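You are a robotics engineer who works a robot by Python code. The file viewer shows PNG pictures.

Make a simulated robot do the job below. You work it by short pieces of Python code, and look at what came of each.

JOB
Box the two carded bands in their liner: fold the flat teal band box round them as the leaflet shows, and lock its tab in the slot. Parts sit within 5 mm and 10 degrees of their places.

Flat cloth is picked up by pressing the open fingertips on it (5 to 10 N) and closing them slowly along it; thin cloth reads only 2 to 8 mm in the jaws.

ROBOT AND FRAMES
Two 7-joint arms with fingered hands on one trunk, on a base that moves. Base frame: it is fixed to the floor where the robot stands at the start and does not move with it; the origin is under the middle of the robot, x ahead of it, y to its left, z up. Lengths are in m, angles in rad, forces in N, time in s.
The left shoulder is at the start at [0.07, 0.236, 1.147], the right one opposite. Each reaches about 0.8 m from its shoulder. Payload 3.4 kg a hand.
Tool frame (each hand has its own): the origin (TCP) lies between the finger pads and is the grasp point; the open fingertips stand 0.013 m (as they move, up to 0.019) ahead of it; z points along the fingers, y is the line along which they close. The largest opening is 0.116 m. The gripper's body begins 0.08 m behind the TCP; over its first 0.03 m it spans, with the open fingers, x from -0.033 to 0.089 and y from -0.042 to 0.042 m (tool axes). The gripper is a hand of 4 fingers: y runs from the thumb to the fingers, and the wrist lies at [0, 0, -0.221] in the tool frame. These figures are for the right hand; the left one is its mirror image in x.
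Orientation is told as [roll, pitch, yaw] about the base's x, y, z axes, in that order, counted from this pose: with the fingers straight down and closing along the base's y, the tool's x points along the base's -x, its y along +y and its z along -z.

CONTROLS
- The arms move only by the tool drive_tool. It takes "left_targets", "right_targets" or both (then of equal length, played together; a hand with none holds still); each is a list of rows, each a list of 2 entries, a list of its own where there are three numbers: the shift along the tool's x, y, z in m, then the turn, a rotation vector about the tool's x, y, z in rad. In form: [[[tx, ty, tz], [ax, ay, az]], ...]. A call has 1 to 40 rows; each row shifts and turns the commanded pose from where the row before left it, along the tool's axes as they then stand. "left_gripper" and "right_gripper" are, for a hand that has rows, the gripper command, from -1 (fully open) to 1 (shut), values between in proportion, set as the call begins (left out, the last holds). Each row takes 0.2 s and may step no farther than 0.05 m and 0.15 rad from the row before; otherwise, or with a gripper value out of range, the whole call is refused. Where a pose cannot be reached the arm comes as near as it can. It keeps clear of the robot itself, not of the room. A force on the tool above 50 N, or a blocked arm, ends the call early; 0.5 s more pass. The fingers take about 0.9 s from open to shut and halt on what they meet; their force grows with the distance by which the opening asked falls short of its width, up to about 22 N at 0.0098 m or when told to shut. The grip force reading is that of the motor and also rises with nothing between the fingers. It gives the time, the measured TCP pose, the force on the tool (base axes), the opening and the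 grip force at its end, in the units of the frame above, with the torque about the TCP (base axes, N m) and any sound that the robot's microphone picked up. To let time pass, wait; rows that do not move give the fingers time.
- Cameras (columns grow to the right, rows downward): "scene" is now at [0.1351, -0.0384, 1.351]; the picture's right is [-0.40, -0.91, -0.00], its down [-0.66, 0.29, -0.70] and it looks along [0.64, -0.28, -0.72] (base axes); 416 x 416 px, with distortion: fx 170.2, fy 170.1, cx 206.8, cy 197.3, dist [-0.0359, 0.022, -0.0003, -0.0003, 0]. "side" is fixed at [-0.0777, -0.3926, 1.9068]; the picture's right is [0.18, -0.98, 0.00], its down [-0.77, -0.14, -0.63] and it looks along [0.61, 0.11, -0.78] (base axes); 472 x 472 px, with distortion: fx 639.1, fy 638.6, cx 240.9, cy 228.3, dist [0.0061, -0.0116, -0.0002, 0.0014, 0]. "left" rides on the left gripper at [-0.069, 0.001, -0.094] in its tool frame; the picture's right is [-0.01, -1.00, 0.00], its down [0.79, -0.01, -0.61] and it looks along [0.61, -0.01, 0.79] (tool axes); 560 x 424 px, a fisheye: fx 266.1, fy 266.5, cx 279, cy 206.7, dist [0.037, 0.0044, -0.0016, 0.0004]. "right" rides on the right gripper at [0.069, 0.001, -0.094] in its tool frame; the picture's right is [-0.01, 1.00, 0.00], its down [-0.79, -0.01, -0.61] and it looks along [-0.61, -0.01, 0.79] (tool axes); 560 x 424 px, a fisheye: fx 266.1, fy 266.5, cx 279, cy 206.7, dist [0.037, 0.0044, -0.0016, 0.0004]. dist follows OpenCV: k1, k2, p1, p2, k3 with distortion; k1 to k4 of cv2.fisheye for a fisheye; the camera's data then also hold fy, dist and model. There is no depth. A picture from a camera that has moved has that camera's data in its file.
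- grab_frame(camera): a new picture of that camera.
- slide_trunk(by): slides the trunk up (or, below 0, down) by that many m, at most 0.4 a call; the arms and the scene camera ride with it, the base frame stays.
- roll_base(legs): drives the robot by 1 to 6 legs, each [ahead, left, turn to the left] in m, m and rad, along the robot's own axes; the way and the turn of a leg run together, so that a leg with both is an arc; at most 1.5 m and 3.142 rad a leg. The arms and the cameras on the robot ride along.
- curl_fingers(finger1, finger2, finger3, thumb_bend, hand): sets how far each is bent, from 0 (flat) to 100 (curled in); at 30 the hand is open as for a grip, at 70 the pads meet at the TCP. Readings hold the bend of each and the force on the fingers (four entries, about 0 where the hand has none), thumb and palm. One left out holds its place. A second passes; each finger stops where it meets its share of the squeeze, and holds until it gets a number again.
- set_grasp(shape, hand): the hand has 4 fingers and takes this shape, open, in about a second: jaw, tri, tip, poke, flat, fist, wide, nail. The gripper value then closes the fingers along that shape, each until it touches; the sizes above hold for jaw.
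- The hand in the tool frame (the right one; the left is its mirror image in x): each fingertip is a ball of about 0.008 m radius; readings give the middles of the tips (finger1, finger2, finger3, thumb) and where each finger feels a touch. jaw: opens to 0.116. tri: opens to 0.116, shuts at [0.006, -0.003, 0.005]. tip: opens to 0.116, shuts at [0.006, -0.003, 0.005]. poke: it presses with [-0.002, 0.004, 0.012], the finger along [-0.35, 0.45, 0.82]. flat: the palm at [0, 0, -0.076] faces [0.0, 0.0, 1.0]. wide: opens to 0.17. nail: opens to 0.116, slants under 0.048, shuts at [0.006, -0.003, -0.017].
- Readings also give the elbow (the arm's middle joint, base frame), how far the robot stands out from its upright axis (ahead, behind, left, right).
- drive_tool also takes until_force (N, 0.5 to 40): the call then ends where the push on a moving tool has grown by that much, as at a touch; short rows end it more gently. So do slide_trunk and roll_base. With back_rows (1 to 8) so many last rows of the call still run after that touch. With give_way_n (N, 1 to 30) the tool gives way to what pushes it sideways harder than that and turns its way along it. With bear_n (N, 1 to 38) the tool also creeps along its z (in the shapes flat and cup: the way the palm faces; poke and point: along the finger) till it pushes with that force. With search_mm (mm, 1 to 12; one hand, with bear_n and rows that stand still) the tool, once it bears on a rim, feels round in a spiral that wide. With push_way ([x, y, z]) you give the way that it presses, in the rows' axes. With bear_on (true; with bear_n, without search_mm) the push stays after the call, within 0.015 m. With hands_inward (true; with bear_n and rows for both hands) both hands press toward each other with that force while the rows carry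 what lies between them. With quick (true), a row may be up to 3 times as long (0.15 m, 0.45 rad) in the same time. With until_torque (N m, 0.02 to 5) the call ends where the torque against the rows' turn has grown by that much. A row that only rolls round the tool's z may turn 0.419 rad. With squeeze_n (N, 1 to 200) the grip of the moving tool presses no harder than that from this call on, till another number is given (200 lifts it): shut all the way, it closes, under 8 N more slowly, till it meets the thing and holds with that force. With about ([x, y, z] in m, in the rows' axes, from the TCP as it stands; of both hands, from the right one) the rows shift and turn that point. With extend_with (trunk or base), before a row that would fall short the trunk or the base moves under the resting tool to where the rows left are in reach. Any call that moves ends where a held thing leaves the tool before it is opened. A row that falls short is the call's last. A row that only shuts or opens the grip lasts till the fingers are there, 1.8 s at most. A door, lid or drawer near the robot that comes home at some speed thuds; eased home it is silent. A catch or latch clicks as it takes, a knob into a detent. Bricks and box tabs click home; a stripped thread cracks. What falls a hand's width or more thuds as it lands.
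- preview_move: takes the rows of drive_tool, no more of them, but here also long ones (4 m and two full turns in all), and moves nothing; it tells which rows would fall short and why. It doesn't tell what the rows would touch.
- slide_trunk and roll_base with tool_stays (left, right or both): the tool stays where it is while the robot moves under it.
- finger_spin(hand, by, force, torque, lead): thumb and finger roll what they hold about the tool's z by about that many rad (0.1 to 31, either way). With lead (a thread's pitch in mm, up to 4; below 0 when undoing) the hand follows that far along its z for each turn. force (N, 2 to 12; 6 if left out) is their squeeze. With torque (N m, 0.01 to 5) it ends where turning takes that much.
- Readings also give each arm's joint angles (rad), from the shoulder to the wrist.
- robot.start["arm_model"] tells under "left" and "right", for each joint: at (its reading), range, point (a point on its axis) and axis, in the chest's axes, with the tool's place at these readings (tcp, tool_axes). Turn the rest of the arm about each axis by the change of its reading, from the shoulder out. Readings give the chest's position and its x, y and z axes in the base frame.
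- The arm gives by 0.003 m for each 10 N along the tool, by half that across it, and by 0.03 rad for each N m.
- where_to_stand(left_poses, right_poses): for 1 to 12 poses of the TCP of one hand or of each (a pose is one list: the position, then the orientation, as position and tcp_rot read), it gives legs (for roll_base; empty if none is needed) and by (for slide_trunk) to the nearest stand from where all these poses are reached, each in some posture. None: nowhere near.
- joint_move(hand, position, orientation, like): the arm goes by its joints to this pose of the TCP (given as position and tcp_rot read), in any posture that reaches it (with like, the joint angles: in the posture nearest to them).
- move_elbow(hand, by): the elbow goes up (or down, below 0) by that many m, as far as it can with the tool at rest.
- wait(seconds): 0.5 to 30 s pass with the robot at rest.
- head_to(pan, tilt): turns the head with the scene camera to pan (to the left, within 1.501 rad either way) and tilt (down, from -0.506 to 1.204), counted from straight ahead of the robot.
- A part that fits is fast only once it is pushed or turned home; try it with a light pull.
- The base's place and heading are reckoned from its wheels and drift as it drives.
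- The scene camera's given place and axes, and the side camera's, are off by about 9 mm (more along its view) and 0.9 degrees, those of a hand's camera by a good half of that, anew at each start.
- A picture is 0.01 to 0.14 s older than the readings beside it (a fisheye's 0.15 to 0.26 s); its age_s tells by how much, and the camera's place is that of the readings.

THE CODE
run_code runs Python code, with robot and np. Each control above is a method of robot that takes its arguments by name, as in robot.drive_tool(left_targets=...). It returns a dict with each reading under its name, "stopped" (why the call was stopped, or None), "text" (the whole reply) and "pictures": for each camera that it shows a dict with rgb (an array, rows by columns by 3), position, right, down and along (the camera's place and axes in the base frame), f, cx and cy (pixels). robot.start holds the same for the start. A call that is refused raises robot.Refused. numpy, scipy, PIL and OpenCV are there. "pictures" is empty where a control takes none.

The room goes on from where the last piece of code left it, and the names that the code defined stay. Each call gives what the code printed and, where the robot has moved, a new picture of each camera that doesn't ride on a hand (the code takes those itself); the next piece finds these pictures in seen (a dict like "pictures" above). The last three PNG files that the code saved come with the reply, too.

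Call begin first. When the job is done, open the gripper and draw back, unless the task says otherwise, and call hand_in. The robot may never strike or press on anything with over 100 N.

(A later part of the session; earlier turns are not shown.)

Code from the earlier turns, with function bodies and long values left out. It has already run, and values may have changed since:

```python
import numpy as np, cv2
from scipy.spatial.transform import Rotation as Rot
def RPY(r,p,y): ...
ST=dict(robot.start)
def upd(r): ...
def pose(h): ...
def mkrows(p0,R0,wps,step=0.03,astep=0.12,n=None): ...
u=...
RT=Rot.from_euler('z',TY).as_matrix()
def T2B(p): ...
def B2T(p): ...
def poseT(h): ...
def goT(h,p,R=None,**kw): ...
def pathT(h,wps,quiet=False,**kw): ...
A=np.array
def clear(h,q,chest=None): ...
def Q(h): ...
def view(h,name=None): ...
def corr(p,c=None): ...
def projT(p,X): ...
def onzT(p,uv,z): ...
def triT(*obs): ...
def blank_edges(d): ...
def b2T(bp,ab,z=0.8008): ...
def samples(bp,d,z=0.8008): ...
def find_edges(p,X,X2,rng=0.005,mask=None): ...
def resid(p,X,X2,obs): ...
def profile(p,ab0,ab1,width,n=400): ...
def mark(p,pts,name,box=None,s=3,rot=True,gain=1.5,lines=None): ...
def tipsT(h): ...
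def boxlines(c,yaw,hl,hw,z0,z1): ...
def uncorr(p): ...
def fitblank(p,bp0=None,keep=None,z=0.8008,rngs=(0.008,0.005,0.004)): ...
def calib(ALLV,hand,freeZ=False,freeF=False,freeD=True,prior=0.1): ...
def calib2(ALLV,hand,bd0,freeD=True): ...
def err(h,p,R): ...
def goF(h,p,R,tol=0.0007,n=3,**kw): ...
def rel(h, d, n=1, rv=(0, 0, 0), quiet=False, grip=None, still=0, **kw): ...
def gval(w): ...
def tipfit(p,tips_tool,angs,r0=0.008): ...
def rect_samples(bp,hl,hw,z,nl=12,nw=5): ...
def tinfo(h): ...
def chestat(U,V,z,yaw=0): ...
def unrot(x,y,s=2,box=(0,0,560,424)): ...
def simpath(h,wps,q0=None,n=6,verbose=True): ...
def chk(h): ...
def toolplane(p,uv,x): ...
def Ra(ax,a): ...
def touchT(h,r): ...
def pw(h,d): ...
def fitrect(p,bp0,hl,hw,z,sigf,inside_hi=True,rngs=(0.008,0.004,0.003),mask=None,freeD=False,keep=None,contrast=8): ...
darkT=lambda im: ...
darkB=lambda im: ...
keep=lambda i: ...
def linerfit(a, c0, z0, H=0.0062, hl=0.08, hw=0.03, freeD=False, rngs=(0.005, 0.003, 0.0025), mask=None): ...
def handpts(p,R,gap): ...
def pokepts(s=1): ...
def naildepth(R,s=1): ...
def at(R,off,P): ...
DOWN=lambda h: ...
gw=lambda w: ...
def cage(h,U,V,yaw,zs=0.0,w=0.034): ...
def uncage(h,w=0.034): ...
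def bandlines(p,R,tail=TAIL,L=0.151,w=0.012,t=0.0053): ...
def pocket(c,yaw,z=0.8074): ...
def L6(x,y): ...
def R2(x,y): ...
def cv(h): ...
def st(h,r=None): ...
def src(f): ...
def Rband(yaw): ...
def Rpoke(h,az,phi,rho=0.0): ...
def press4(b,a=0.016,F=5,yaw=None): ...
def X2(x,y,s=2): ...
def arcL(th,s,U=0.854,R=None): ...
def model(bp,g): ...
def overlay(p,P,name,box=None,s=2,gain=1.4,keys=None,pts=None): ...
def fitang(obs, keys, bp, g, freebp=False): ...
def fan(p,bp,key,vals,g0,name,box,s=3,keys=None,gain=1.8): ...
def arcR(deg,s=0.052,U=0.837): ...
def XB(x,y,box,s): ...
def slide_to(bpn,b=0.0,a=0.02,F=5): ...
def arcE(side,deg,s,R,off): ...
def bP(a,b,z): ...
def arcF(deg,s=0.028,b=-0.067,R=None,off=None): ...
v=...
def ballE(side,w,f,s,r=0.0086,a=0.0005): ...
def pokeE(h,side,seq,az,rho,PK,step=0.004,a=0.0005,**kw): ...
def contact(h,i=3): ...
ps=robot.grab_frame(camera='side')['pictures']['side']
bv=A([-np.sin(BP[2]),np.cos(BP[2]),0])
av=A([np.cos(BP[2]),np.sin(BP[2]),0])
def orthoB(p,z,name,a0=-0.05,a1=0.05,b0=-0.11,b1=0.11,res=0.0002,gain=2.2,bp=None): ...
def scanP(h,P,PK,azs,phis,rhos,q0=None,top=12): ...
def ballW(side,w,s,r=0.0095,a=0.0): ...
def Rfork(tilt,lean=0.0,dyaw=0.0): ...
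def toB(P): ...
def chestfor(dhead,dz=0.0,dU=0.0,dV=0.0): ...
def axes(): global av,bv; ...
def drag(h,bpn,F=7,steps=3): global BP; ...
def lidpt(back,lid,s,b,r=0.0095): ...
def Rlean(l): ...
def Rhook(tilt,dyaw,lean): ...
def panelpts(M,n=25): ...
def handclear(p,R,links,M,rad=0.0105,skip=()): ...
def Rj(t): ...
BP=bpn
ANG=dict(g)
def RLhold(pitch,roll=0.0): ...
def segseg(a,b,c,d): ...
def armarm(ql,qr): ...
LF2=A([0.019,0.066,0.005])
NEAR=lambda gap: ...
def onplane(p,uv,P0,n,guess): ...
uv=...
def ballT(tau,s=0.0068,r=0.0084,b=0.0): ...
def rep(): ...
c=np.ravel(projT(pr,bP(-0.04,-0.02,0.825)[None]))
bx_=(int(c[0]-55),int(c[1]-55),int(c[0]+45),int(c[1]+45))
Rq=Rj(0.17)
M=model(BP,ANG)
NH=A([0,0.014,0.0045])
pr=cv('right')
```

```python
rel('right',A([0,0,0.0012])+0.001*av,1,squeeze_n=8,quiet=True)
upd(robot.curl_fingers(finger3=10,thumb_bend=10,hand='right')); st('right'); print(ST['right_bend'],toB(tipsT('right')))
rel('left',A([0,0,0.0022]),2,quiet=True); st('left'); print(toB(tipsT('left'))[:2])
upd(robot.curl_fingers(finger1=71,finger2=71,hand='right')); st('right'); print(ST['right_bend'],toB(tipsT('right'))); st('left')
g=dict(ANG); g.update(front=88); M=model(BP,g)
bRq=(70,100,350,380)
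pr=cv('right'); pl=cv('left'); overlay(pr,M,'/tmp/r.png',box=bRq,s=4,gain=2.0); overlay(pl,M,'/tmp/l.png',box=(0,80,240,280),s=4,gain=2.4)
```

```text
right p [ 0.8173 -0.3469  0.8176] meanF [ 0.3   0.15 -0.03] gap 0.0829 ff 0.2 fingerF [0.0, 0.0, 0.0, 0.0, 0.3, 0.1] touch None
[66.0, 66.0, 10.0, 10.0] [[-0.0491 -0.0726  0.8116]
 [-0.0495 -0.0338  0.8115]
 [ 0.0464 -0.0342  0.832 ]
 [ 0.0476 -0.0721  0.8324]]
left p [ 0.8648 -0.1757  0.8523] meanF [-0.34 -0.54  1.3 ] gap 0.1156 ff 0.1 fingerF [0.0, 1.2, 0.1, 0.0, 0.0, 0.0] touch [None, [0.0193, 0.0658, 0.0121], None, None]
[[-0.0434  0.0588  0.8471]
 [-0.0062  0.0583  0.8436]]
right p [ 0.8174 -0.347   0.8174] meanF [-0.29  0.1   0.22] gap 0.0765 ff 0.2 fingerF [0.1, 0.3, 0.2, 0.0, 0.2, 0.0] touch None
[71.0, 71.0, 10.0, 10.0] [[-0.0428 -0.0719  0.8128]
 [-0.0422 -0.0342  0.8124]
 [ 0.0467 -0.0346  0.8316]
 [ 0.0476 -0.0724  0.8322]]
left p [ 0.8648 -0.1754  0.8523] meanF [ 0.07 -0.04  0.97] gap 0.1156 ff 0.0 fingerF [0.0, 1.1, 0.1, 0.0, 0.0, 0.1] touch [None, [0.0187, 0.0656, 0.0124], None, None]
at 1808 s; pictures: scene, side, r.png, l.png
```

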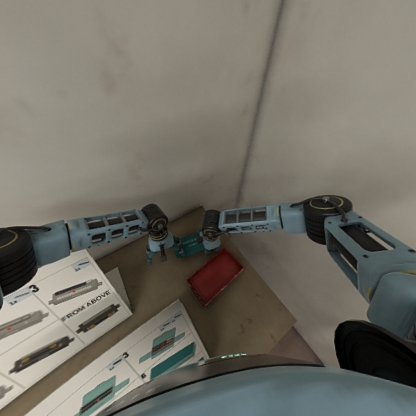

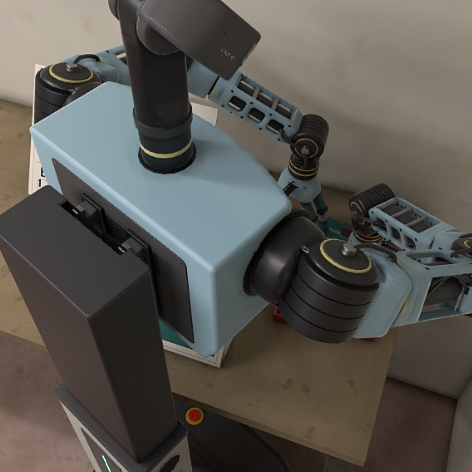

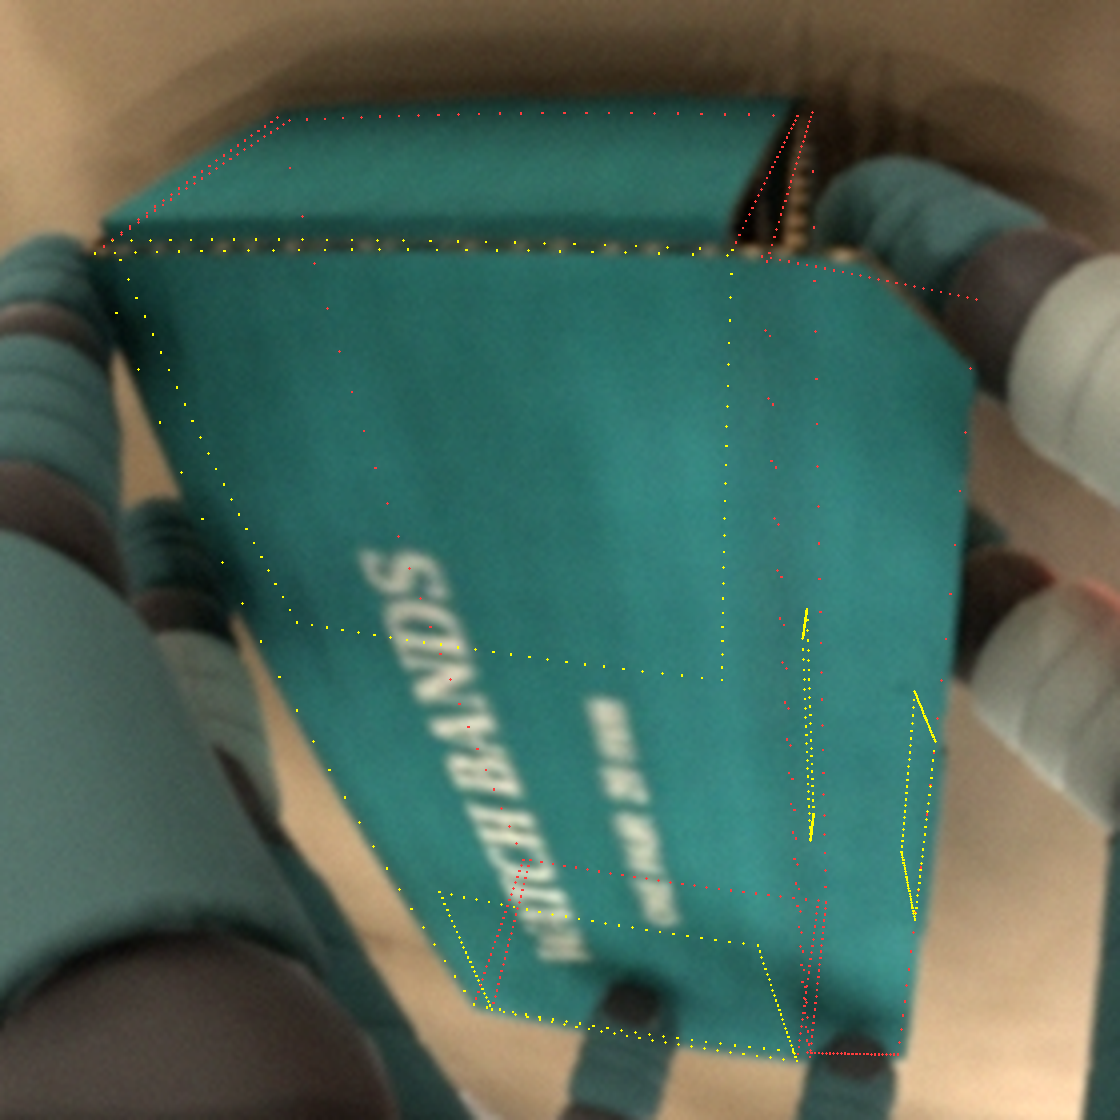

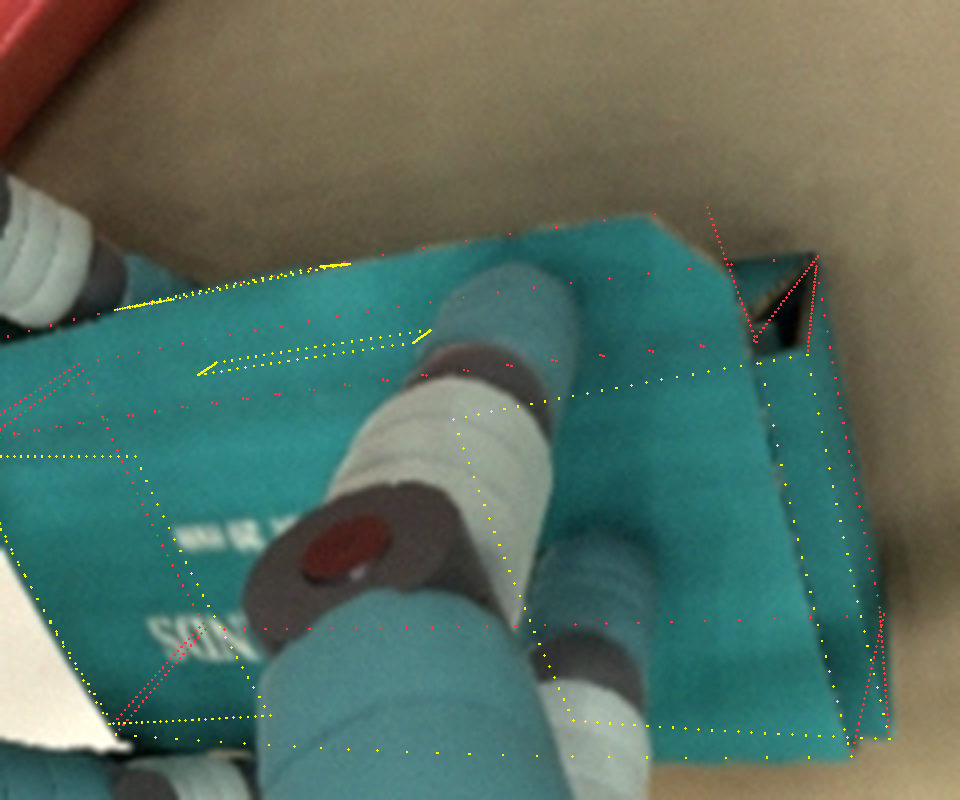

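```python
axes()
pl=cv('left'); pr=cv('right'); ps=cv('side')
g=dict(ANG); g['front']=82
overlay(pl,model(BP,g),'l.png',s=2,gain=1.5,keys=['lid','flap','tab','front','slot'])
overlay(pr,model(BP,g),'r.png',s=2,gain=1.5,keys=['lid','flap','tab','front','slot'])
uv=np.array(projT(ps,bP(0,0,0.82)[None]))[0]; print(uv)
u,v=int(uv[0]),int(uv[1])
overlay(ps,None,'s.png',box=(max(0,u-90),max(0,v-90),min(472,u+90),min(472,v+90)),s=5,gain=1.3)
print(toB(tipsT('left')).round(4)); print(toB(tipsT('right')).round(4))
```

```text
Traceback (most recent call last):
  File "code254", line 2, in <module>
    pl=cv('left'); pr=cv('right'); ps=cv('side')
                                      ~~^^^^^^^^
  File "code106", line 2, in cv
    def cv(h): return corr(view(h))
                           ~~~~^^^
  File "code21", line 7, in view
    p=look(h,name); p['tcp']=pose(h); p['hand']=h; return p
                             ~~~~^^^
  File "code3", line 10, in pose
    def pose(h): return np.array(ST[h+'_position'],float),RPY(*ST[h+'_tcp_rot'])
                                 ~~^^^^^^^^^^^^^^^
KeyError: 'side_position'
at 1810 s; pictures: scene, side
```

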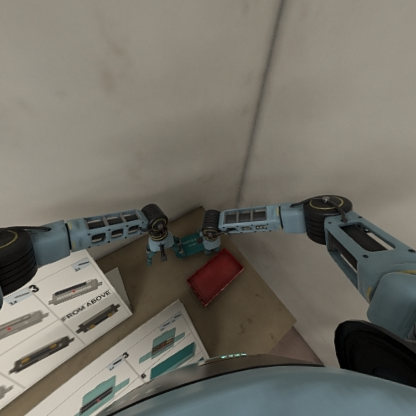

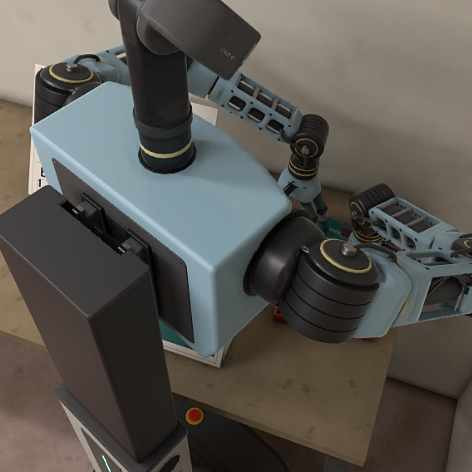

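```python
g=dict(ANG); g['front']=82
overlay(pl,model(BP,g),'l.png',s=2,gain=1.5,keys=['lid','flap','tab','front','slot'])
overlay(pr,model(BP,g),'r.png',s=2,gain=1.5,keys=['lid','flap','tab','front','slot'])
print(toB(tipsT('left')).round(4)); print(toB(tipsT('right')).round(4))
print(ST['right_finger forces'],ST['left_finger forces'])
```

```text
[[-0.0434  0.0591  0.8468]
 [-0.006   0.0579  0.8445]
 [ 0.0005  0.189   0.8478]
 [-0.0362  0.1911  0.8507]]
[[-0.0429 -0.0718  0.8129]
 [-0.0416 -0.0346  0.8123]
 [ 0.0465 -0.0343  0.8315]
 [ 0.0475 -0.0722  0.8321]]
[0.1, 0.6, 0.3, 0.0, 0.3, 0.0] [0.0, 0.5, 0.0, 0.0, 0.0, 0.0]
at 1810 s; pictures: l.png, r.png
```

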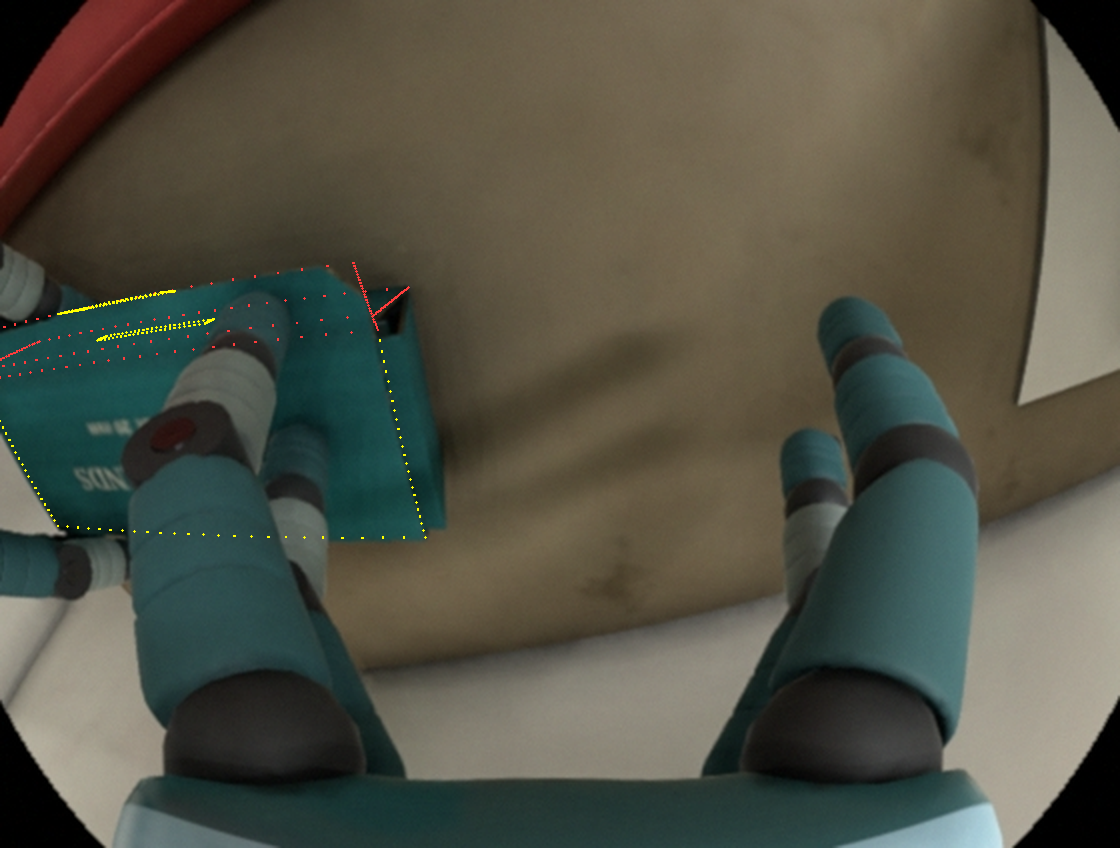

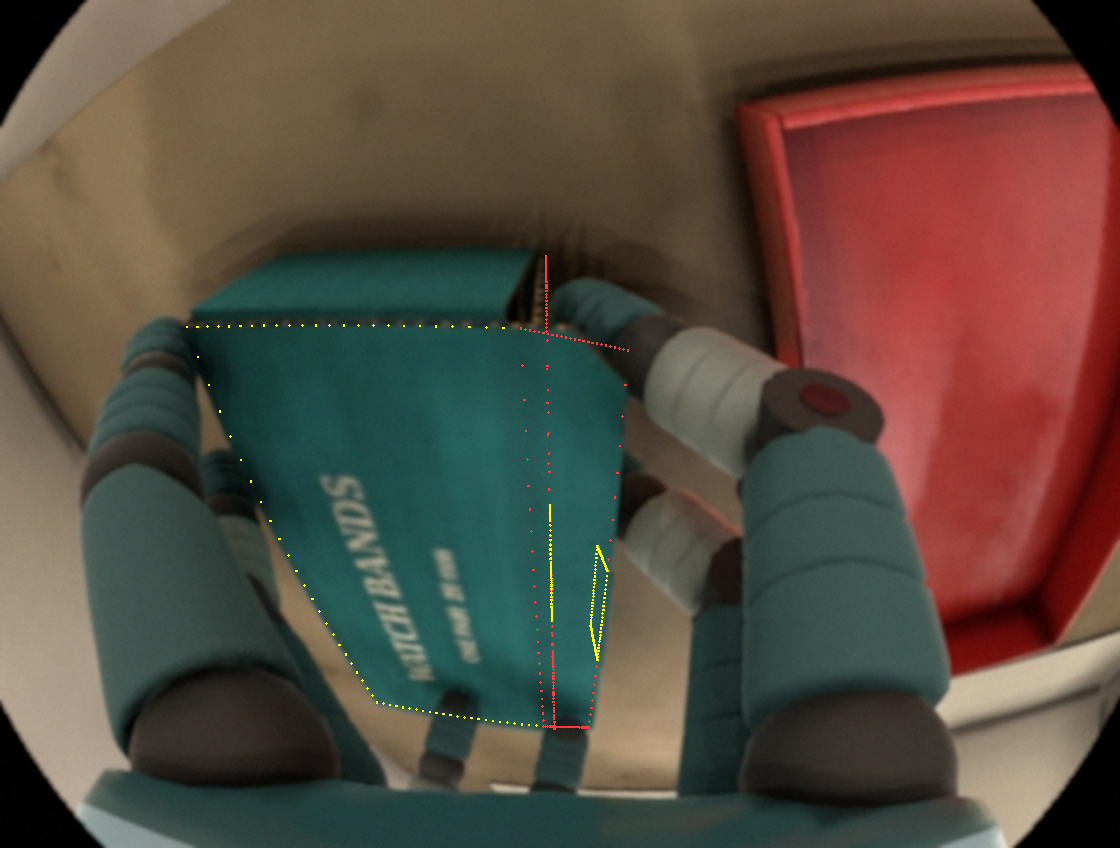

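```python
r=upd(robot.curl_fingers(finger1=73,finger2=73,finger3=10,thumb_bend=10,hand='right'))
print(r['stopped'],ST['right_finger forces'],ST['left_finger forces'],ST['right_bend'])
print(toB(tipsT('right')).round(4))
pr=cv('right')
g['front']=88
overlay(pr,model(BP,g),'r.png',box=(180,80,400,260),s=5,gain=1.8,keys=['front'])
pl=cv('left')
overlay(pl,model(BP,g),'l.png',box=(100,90,280,230),s=5,gain=1.8,keys=['front'])
```

```text
None [1.3, 0.8, 0.0, 0.0, 1.9, 0.0] [0.0, 1.7, 0.0, 0.0, 0.1, 0.1] [73.0, 73.0, 5.0, 11.0]
[[-0.0385 -0.0724  0.8168]
 [-0.0384 -0.0342  0.8153]
 [ 0.0507 -0.034   0.8337]
 [ 0.0476 -0.0722  0.8322]]
at 1812 s; pictures: scene, side, r.png, l.png
```

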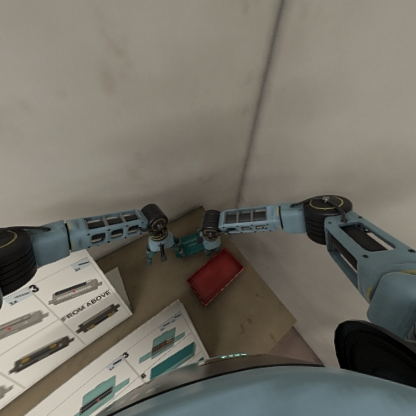

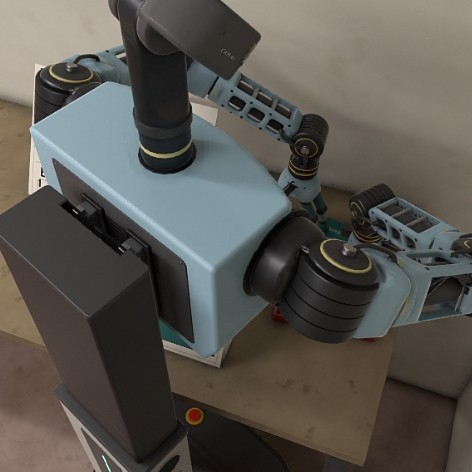

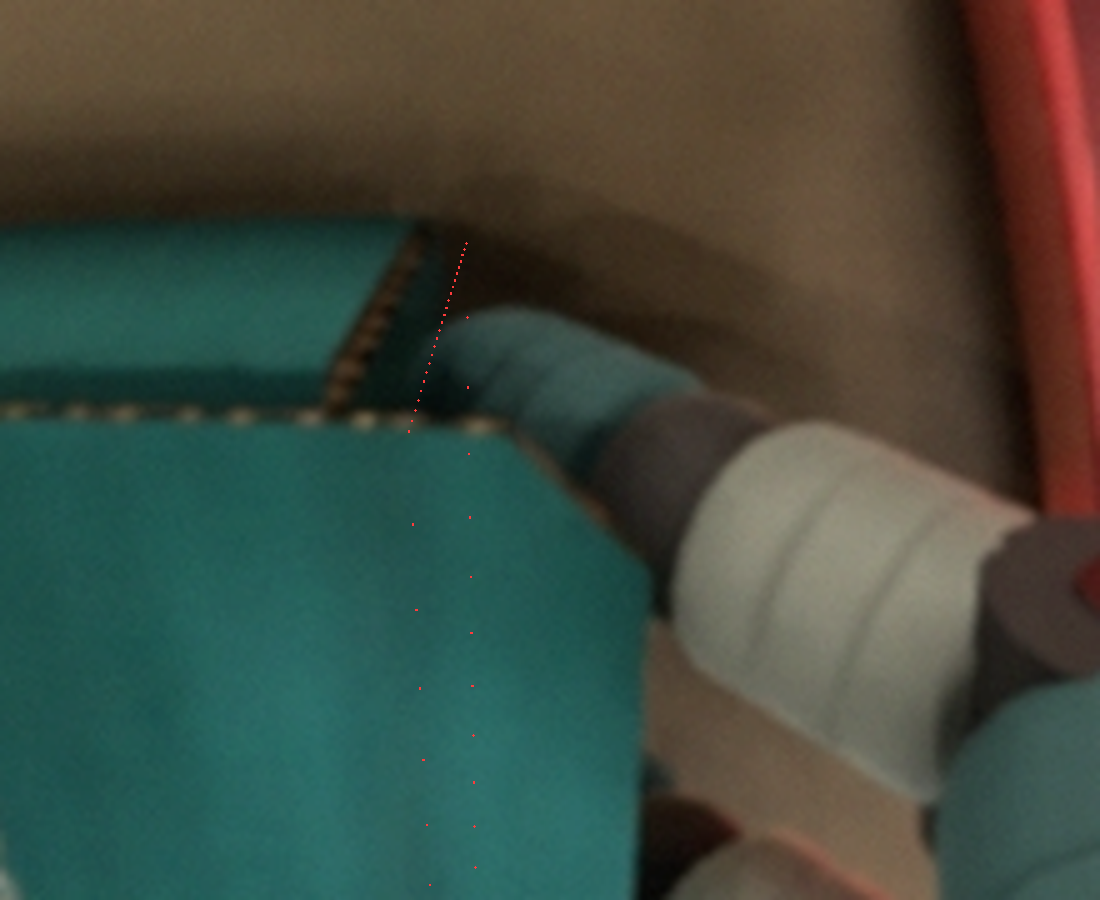

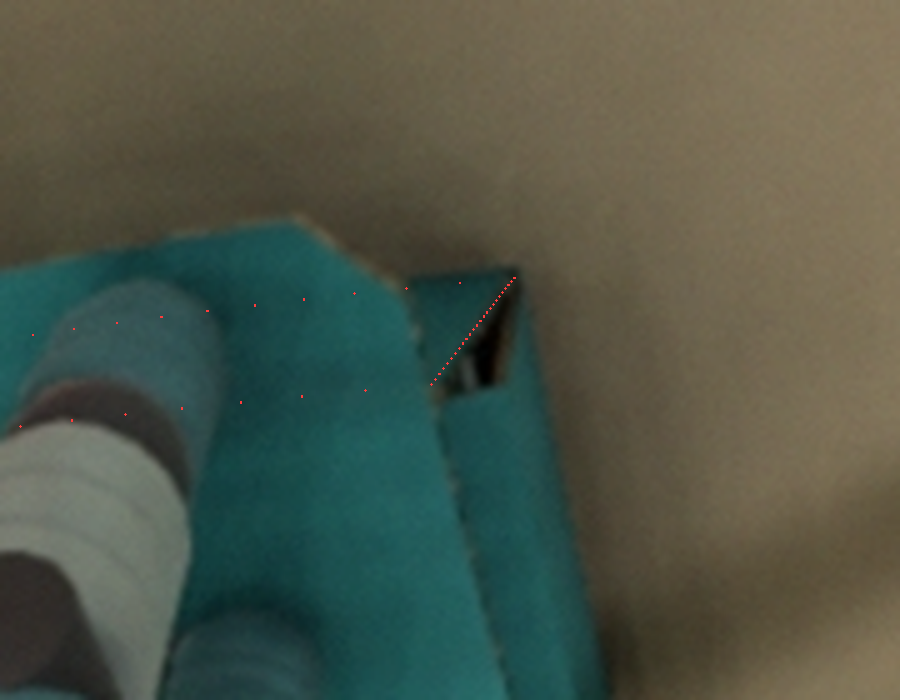

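```python
upd(robot.wait(seconds=0.5))
print(ST['right_finger forces'],ST['left_finger forces'],ST['right_bend'],ST.get('right_touch'))
print(toB(tipsT('right')).round(4))
pr=cv('right'); pl=cv('left')
g['front']=90
overlay(pr,model(BP,g),'r.png',box=(70,100,350,390),s=4,gain=1.8,keys=['front','lid','flap'])
overlay(pl,model(BP,g),'l.png',box=(0,100,280,300),s=4,gain=1.8,keys=['front','lid','flap'])
```

```text
[1.4, 0.9, 0.0, 0.0, 1.9, 0.1] [0.0, 1.6, 0.1, 0.1, 0.1, 0.0] [73.0, 73.0, 5.0, 11.0] [[0.0195, 0.0104, -0.0214], [-0.0195, 0.0117, -0.0206], None, [0.0189, -0.0728, -0.0099]]
[[-0.0386 -0.0724  0.8168]
 [-0.0384 -0.0342  0.8153]
 [ 0.0507 -0.0341  0.8337]
 [ 0.0475 -0.0723  0.8322]]
at 1814 s; pictures: scene, side, r.png, l.png
```

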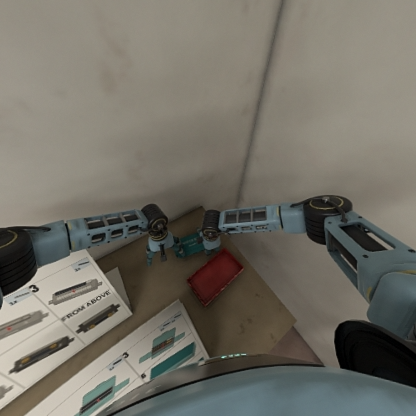

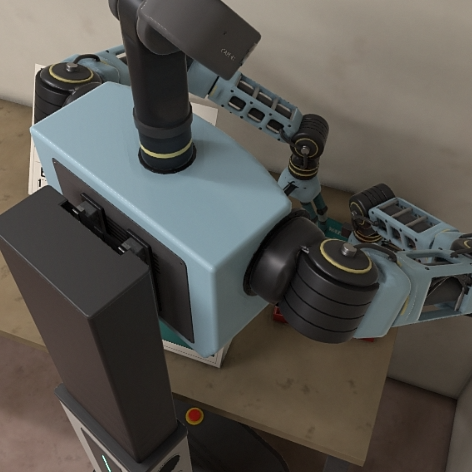

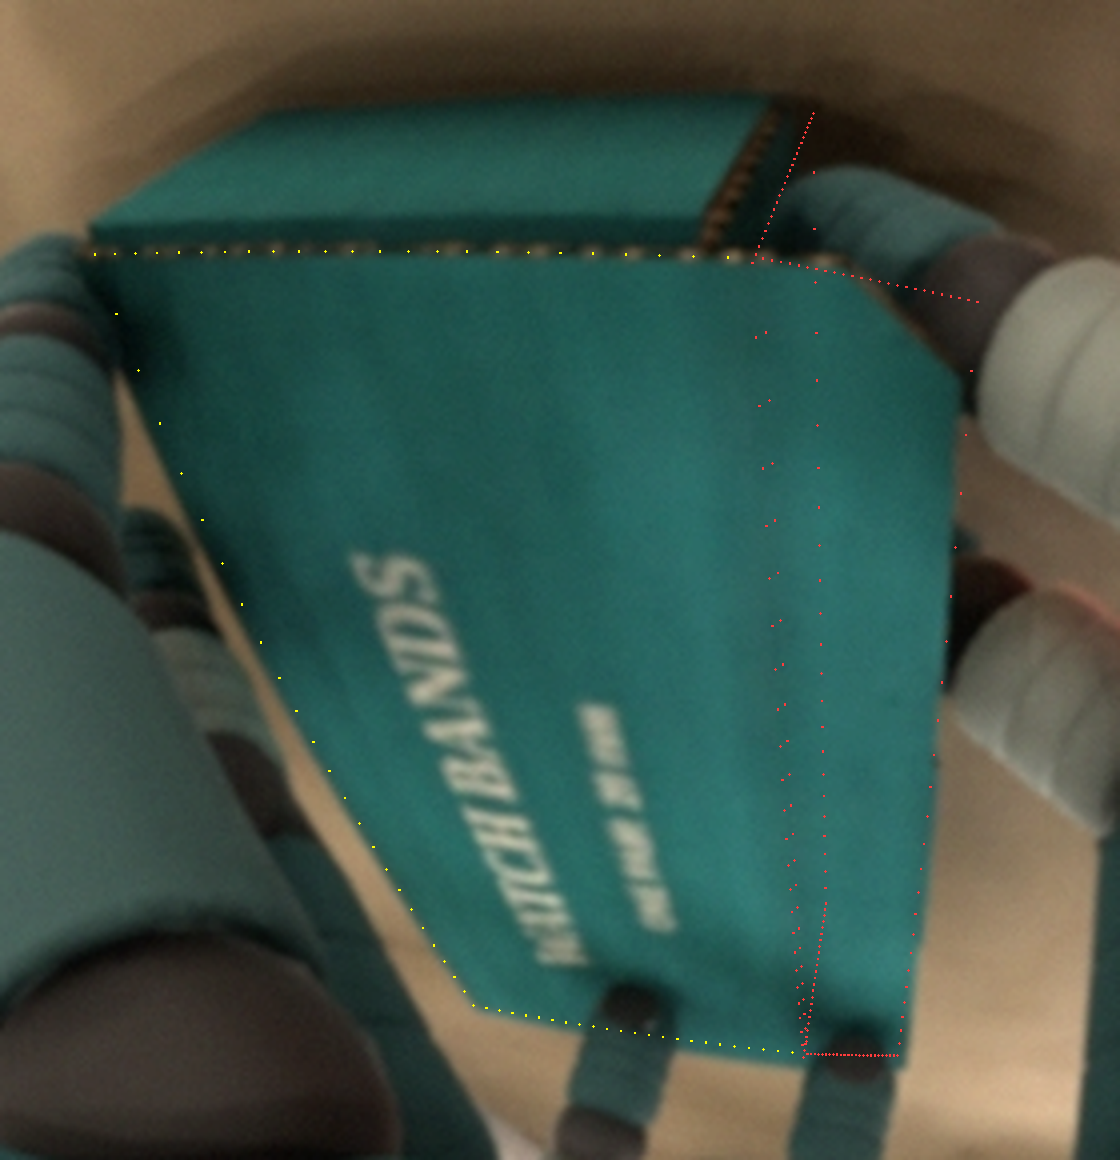

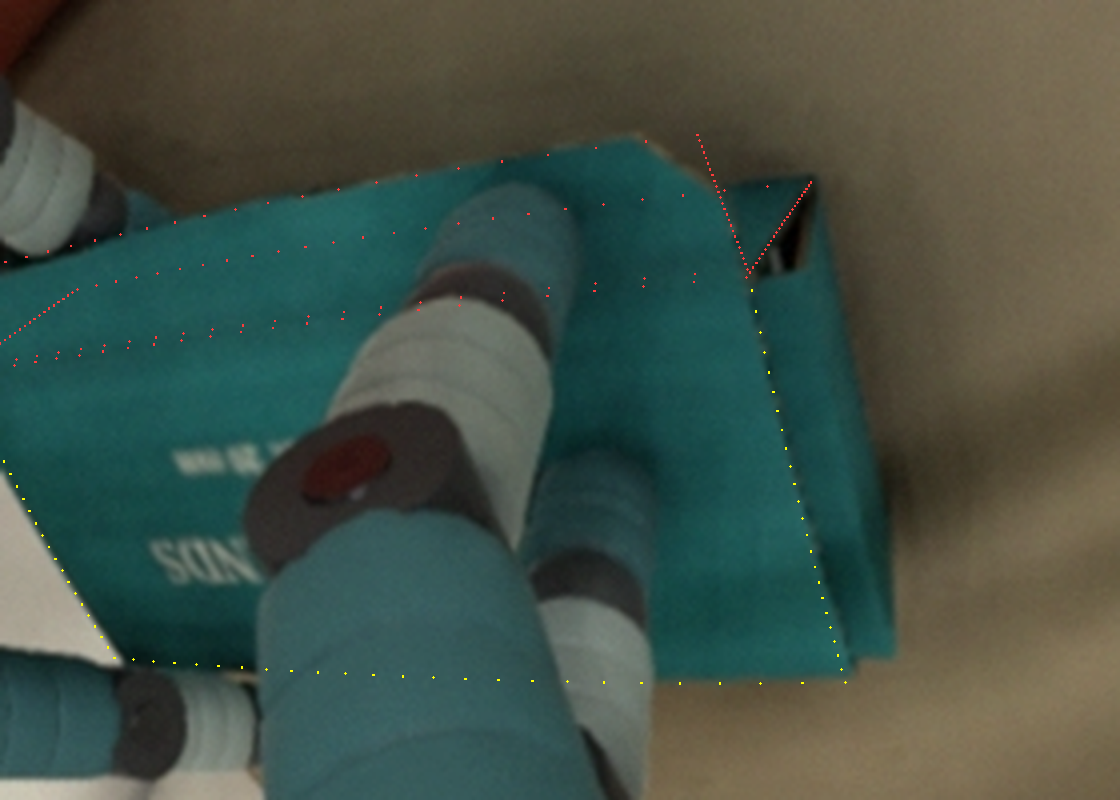

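```python
def snd(): return [l for l in ST['text'].split('\n') if any(w in l.lower() for w in ('sound','click','crack','thud','heard'))]
def rp():
    print(' L tips',toB(tipsT('left'))[:2].round(4).tolist(),ST['left_finger forces'])
    print(' R tips',toB(tipsT('right')).round(4).tolist(),ST['right_finger forces'],ST['right_bend'],snd(),ST['stopped'])
p,R=poseT('left'); PF=p+R@LF2; print(toB(PF[None]))
PF[2]=0.8434
for pit in (-0.05,0.0):
    Rn=RLhold(pit,-0.03)
    goT('left',at(Rn,LF2,PF),Rn,quiet=True); print(snd()); upd(robot.wait(seconds=0.5)); print(pit); rp(); print(ST['left_joint angles'])
```

```text
[[-0.0057  0.0574  0.8438]]
[]
-0.05
 L tips [[-0.0434, 0.0587, 0.8453], [-0.0055, 0.0574, 0.8436]] [0.3, 1.8, 0.0, 0.0, 0.0, 0.0]
 R tips [[-0.0386, -0.0724, 0.8168], [-0.0384, -0.0342, 0.8153], [0.0507, -0.0341, 0.8337], [0.0475, -0.0723, 0.8322]] [1.5, 0.8, 0.0, 0.0, 1.9, 0.1] [73.0, 73.0, 5.0, 11.0] [] None
[1.257, 0.384, -1.883, 1.436, -1.784, 1.161, 2.819]
[]
0.0
 L tips [[-0.0436, 0.059, 0.8443], [-0.0043, 0.0583, 0.8435]] [0.9, 1.4, 0.1, 0.1, 0.1, 0.0]
 R tips [[-0.0386, -0.0724, 0.8168], [-0.0384, -0.0342, 0.8153], [0.0507, -0.0341, 0.8337], [0.0475, -0.0723, 0.8322]] [1.7, 0.8, 0.0, 0.0, 2.1, 0.0] [73.0, 73.0, 5.0, 11.0] [] None
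[1.264, 0.401, -1.902, 1.492, -1.854, 1.136, 2.896]
at 1816 s; pictures: scene, side
```

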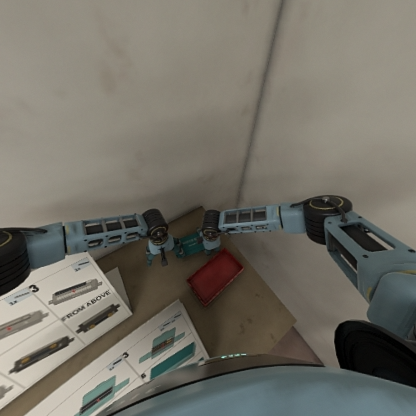

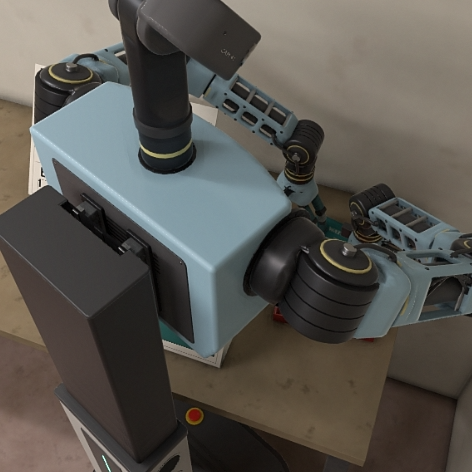

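```python
def RLh(pitch,roll=-0.03,yaw=-0.05): return Rot.from_rotvec(-bv*pitch).as_matrix()@Rot.from_rotvec(-av*roll).as_matrix()@RPY(0,0,np.pi+BP[2]+yaw)
for pit,yw in ((0.04,-0.08),(0.08,-0.11)):
    Rn=RLh(pit,-0.03,yw)
    goT('left',at(Rn,LF2,PF),Rn,quiet=True); print(snd()); upd(robot.wait(seconds=0.5)); print(pit); rp(); print(ST['left_joint angles'],B2T(A(ST['left_mean force'])).round(2),B2T(A(ST['right_mean force'])).round(2))
print(armarm(Q('left'),Q('right')), clear('left',Q('left')))
pr=cv('right'); pl=cv('left')
overlay(pr,model(BP,g),'r.png',box=(70,100,350,390),s=4,gain=1.8,keys=['front','lid','flap'])
overlay(pl,model(BP,g),'l.png',box=(0,100,280,300),s=4,gain=1.8,keys=['front','lid','flap'])
```

```text
[]
0.04
 L tips [[-0.0439, 0.0582, 0.8417], [-0.0059, 0.0559, 0.8437]] [2.9, 0.1, 0.0, 0.0, 0.0, 0.0]
 R tips [[-0.0397, -0.0721, 0.8148], [-0.0385, -0.0342, 0.815], [0.0515, -0.0348, 0.8354], [0.0481, -0.0726, 0.8327]] [0.1, 1.6, 0.0, 0.0, 0.2, 0.1] [72.0, 73.0, 3.0, 0.0] [] None
[1.271, 0.403, -1.922, 1.525, -1.911, 1.126, 2.922] [ 0.03 -0.27  3.99] [-0.74 -0.14 -0.1 ]
[]
0.08
 L tips [[-0.0437, 0.0579, 0.8423], [-0.0057, 0.0557, 0.8442]] [0.9, 0.0, 0.0, 0.0, 0.1, 0.1]
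 R tips [[-0.0384, -0.0722, 0.8162], [-0.0385, -0.0345, 0.8146], [0.0534, -0.0339, 0.8362], [0.0496, -0.0719, 0.8347]] [0.0, 0.8, 0.0, 0.0, 0.1, 0.0] [73.0, 73.0, 1.0, 5.0] [] None
[1.272, 0.403, -1.92, 1.527, -1.909, 1.127, 2.922] [ 0.09 -0.77  1.35] [-0.55  0.17 -0.5 ]
[(np.float64(0.064), 'wrist', 'wrist'), (np.float64(0.071), 'fore', 'wrist'), (np.float64(0.071), 'wrist', 'fore')] (np.float64(0.038), 'fore-leaflet')
at 1820 s; pictures: scene, side, r.png, l.png
```

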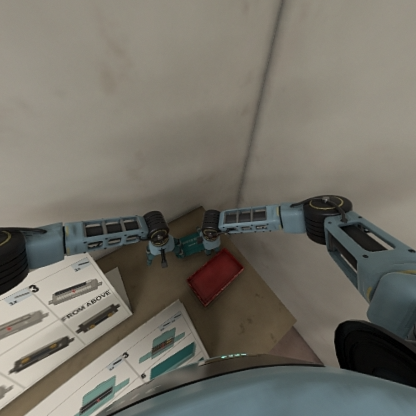

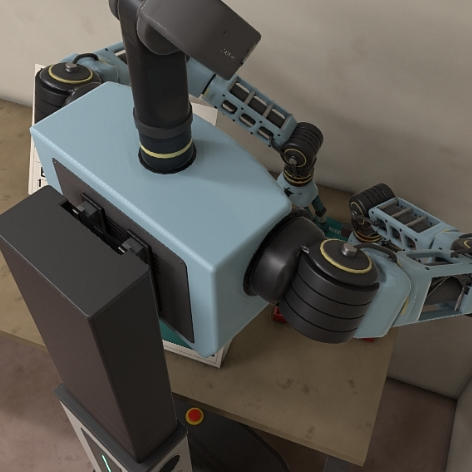

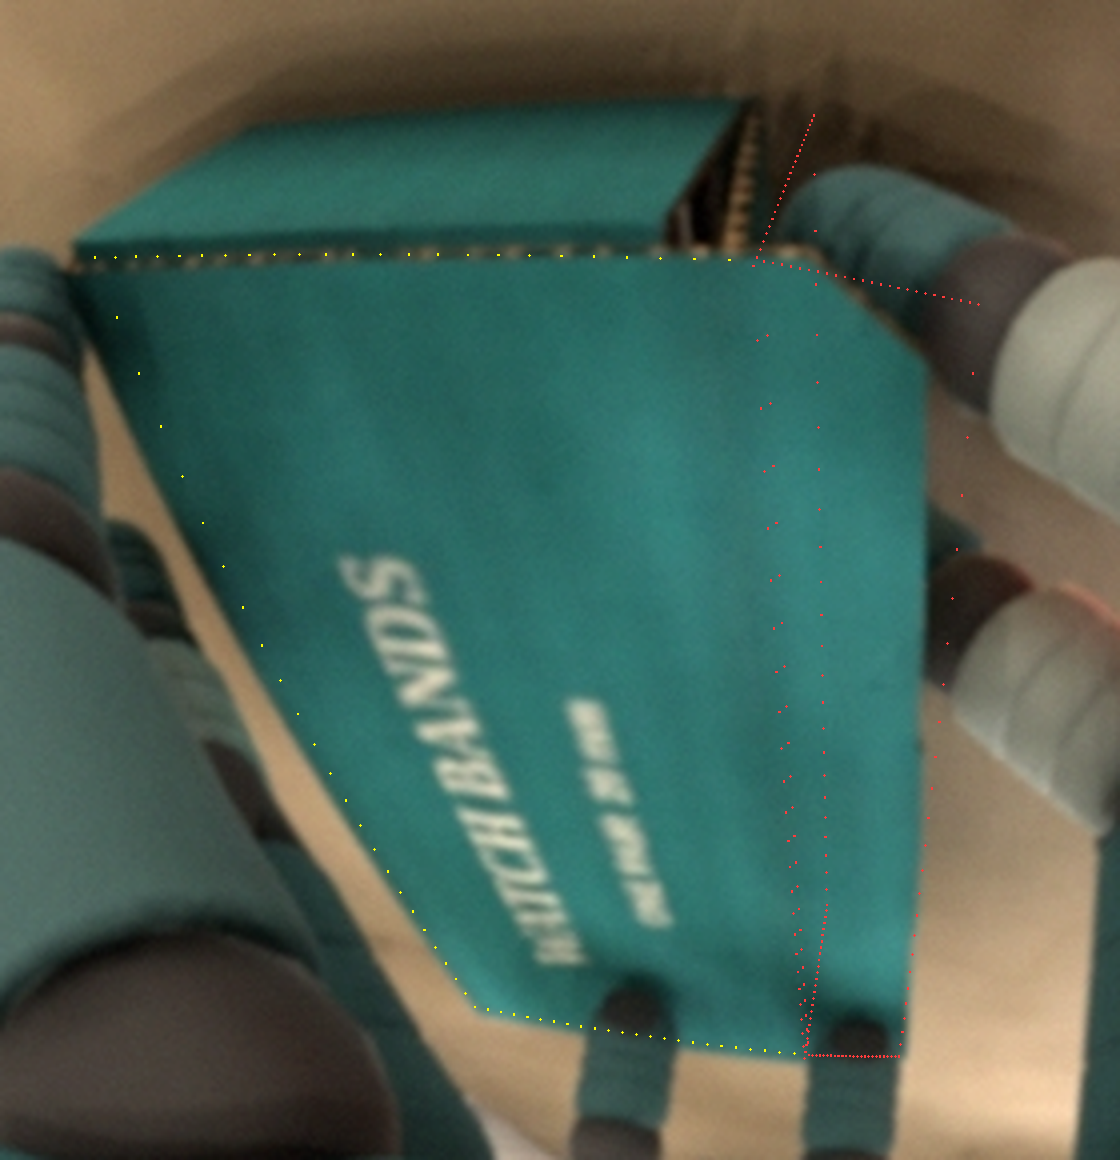

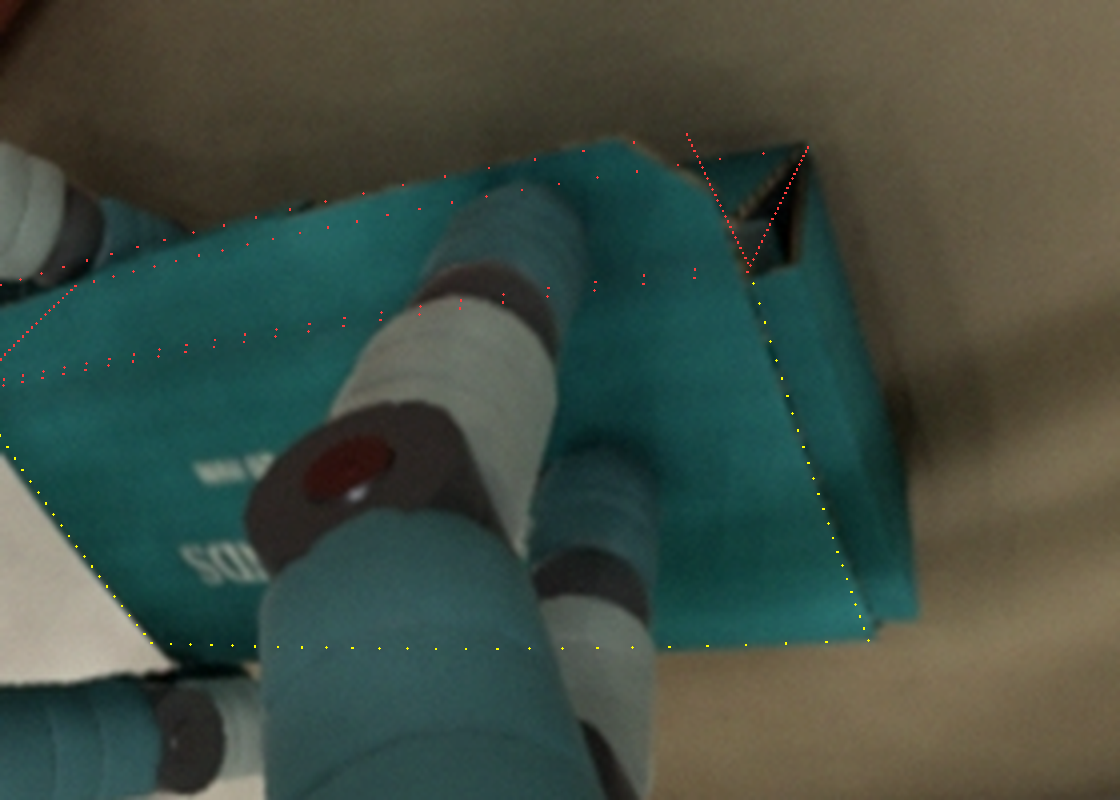

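```python
print({k:v for k,v in ST.items() if 'left' in k and ('hand' in k or 'allow' in k)})
p,R=poseT('left'); print(p, Rot.from_matrix(R@RLh(0.08,-0.03,-0.11).T).as_rotvec())
rp()
```

```text
{"left joints allow a turn about the tool's z of": [5.934, -0.175], 'stopped in row 12 (left hand)': "the force on the tool changed by as much as was asked; the commanded pose now lies on the row's line, as far along as the tool got", 'stopped in row 13 (left hand)': "the force on the tool changed by as much as was asked; the commanded pose now lies on the row's line, as far along as the tool got", 'stopped in row 9 (left hand)': "the force on the tool changed by as much as was asked; the commanded pose now lies on the row's line, as far along as the tool got", 'stopped in row 5 (left hand)': "the force on the tool changed by as much as was asked; the commanded pose now lies on the row's line, as far along as the tool got", 'stopped in row 8 (left hand)': "the force on the tool changed by as much as was asked; the commanded pose now lies on the row's line, as far along as the tool got"}
[ 0.8657 -0.1774  0.8508] [0.0029 0.0379 0.033 ]
 L tips [[-0.0439, 0.0585, 0.8432], [-0.0058, 0.0558, 0.8442]] [0.6, 0.0, 0.1, 0.1, 0.0, 0.1]
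 R tips [[-0.0387, -0.0721, 0.8163], [-0.0393, -0.0344, 0.8156], [0.0533, -0.034, 0.8362], [0.0494, -0.0719, 0.8347]] [0.0, 0.9, 0.0, 0.1, 0.1, 0.0] [73.0, 73.0, 1.0, 5.0] [] None
at 1820 s; pictures: none, as the robot has not moved
```

```python
r=upd(robot.drive_tool(left_targets=[[[0,0,0],[0,0,0]]]*2)); print(r['text'][:1500])
p,R=pose('left'); Rn=RLh(0.08,-0.03,-0.11)
rows=mkrows(p,R,[(T2B(at(Rn,LF2,PF)),RT@Rn)],0.03,0.12); print(rows)
print(robot.preview_move(left_targets=rows)['text'])
rp()
```

```text
t: 1820.9
left_position: [0.8187, -0.3326, 0.8505]
left_tcp_rot: [-0.031, 0.039, 2.696]
left_contact_force: [0.9, 0.7, 2.0]
left_mean force: [-0.03, -0.49, 0.57]
left_torque: [-0.11, 0.04, 0.02]
left_finger_gap: 0.1156
left_finger_force: 0.1
left_shape: jaw
left_bend: [30.0, 30.0, 30.0, 30.0]
left_finger forces: [1.5, 0.1, 0.1, 0.0, 0.1, 0.0]
left_fingertips: [[-0.0193, 0.0664, 0.0047], [0.0186, 0.0655, 0.0053], [0.0186, -0.0658, 0.0043], [-0.0183, -0.0661, 0.0049]]
left_touch: [[-0.0188, 0.0655, 0.0113], -, -, -]
left_joint angles: [1.271, 0.403, -1.92, 1.527, -1.909, 1.126, 2.92]
left_elbow: [0.8325, -0.0655, 1.2205]
right_position: [0.7402, -0.4906, 0.8174]
right_tcp_rot: [-0.11, 0.005, 1.205]
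right_contact_force: [-0.2, 0.2, 0.2]
right_mean force: [-0.45, 0.18, -0.22]
right_torque: [-0.03, 0.0, -0.01]
right_finger_gap: 0.0766
right_finger_force: 0.2
right_shape: fingers
right_bend: [73.0, 73.0, 1.0, 5.0]
right_finger forces: [0.0, 0.4, 0.0, 0.0, 0.1, 0.0]
right_fingertips: [[0.0189, 0.0027, 0.0009], [-0.019, 0.0046, 0.0012], [-0.019, -0.0909, -0.0091], [0.019, -0.0884, -0.0077]]
right_touch: [-, [-0.0187, 0.0093, -0.0187], -, -]
right_joint angles: [1.107, 0.464, -1.803, 1.48, -2.098, 1.066, 1.045]
right_elbow: [0.4823, -0.6156, 1.184]
left joints allow a turn about the tool's z of: [5.934, -0.175]
trunk travel left (down, up): [-0.81, 0.13]
robot x, y, heading: [0.3948, -0.1801, -0.534]
stands out: [0.556, 0.263, 0.391, 0.405]
chest position: [0.4005, -0.1805, 1.3019]
ch
[[[0.001492193593717953, -0.0023912568384830035, 0.0011582947677864993], [0.005688198323380773, 0.03835788066412582, 0.03203774467869068]]]
every row is in reach
left fingertips at the last pose, as now bent (base frame): [[0.774, -0.38, 0.84], [0.808, -0.397, 0.843], [0.869, -0.28, 0.849], [0.835, -0.263, 0.845]]
 L tips [[-0.0436, 0.058, 0.843], [-0.0057, 0.056, 0.8439]] [1.5, 0.1, 0.1, 0.0, 0.1, 0.0]
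 R tips [[-0.0383, -0.072, 0.8163], [-0.0403, -0.0341, 0.8156], [0.0535, -0.0338, 0.8363], [0.0513, -0.0718, 0.8349]] [0.0, 0.4, 0.0, 0.0, 0.1, 0.0] [73.0, 73.0, 1.0, 5.0] [] None
at 1821 s; pictures: scene, side
```

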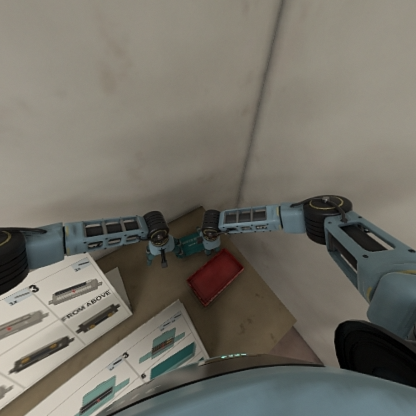

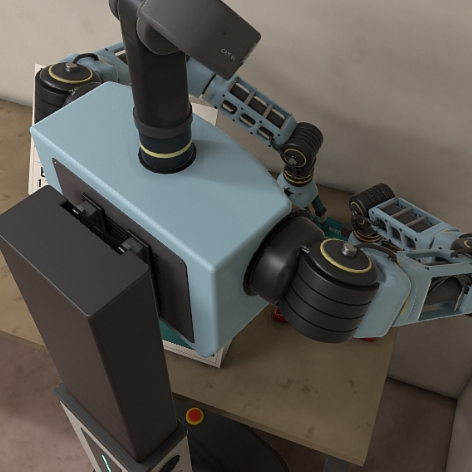

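```python
r=rel('left',[0,0,-0.001],1,quiet=True,still=2); print(r['stopped']); rp()
r=upd(robot.curl_fingers(finger1=67,finger2=67,finger3=3,thumb_bend=3,hand='right')); rp()
upd(robot.wait(seconds=0.5)); rp(); print(B2T(A(ST['left_mean force'])).round(2))
pr=cv('right'); pl=cv('left')
overlay(pr,None,'r.png',box=(70,100,350,390),s=4,gain=1.8)
overlay(pl,None,'l.png',box=(0,100,280,300),s=4,gain=1.8)
```

```text
None
 L tips [[-0.0418, 0.0583, 0.8422], [-0.0051, 0.0556, 0.8423]] [0.9, 0.8, 0.0, 0.0, 0.0, 0.1]
 R tips [[-0.0384, -0.0722, 0.8162], [-0.0391, -0.0347, 0.8144], [0.0534, -0.0339, 0.8362], [0.0522, -0.0724, 0.8369]] [0.0, 0.3, 0.1, 0.0, 0.0, 0.0] [73.0, 73.0, 1.0, 7.0] [] None
 L tips [[-0.0422, 0.0582, 0.8417], [-0.0053, 0.0556, 0.8427]] [1.5, 0.3, 0.1, 0.0, 0.0, 0.1]
 R tips [[-0.0472, -0.0714, 0.812], [-0.0475, -0.0339, 0.8125], [0.056, -0.0337, 0.8401], [0.0531, -0.0717, 0.8366]] [0.0, 0.0, 0.0, 0.1, 0.0, 0.0] [67.0, 68.0, 0.0, 9.0] [] None
 L tips [[-0.0421, 0.0581, 0.8416], [-0.0052, 0.0556, 0.8426]] [1.4, 0.3, 0.0, 0.0, 0.0, 0.1]
 R tips [[-0.0472, -0.0715, 0.8119], [-0.0475, -0.034, 0.8124], [0.0558, -0.0335, 0.8403], [0.0531, -0.0718, 0.8365]] [0.0, 0.0, 0.1, 0.1, 0.0, 0.1] [67.0, 67.0, 0.0, 9.0] [] None
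[0.42 0.25 1.88]
at 1825 s; pictures: scene, side, r.png, l.png
```

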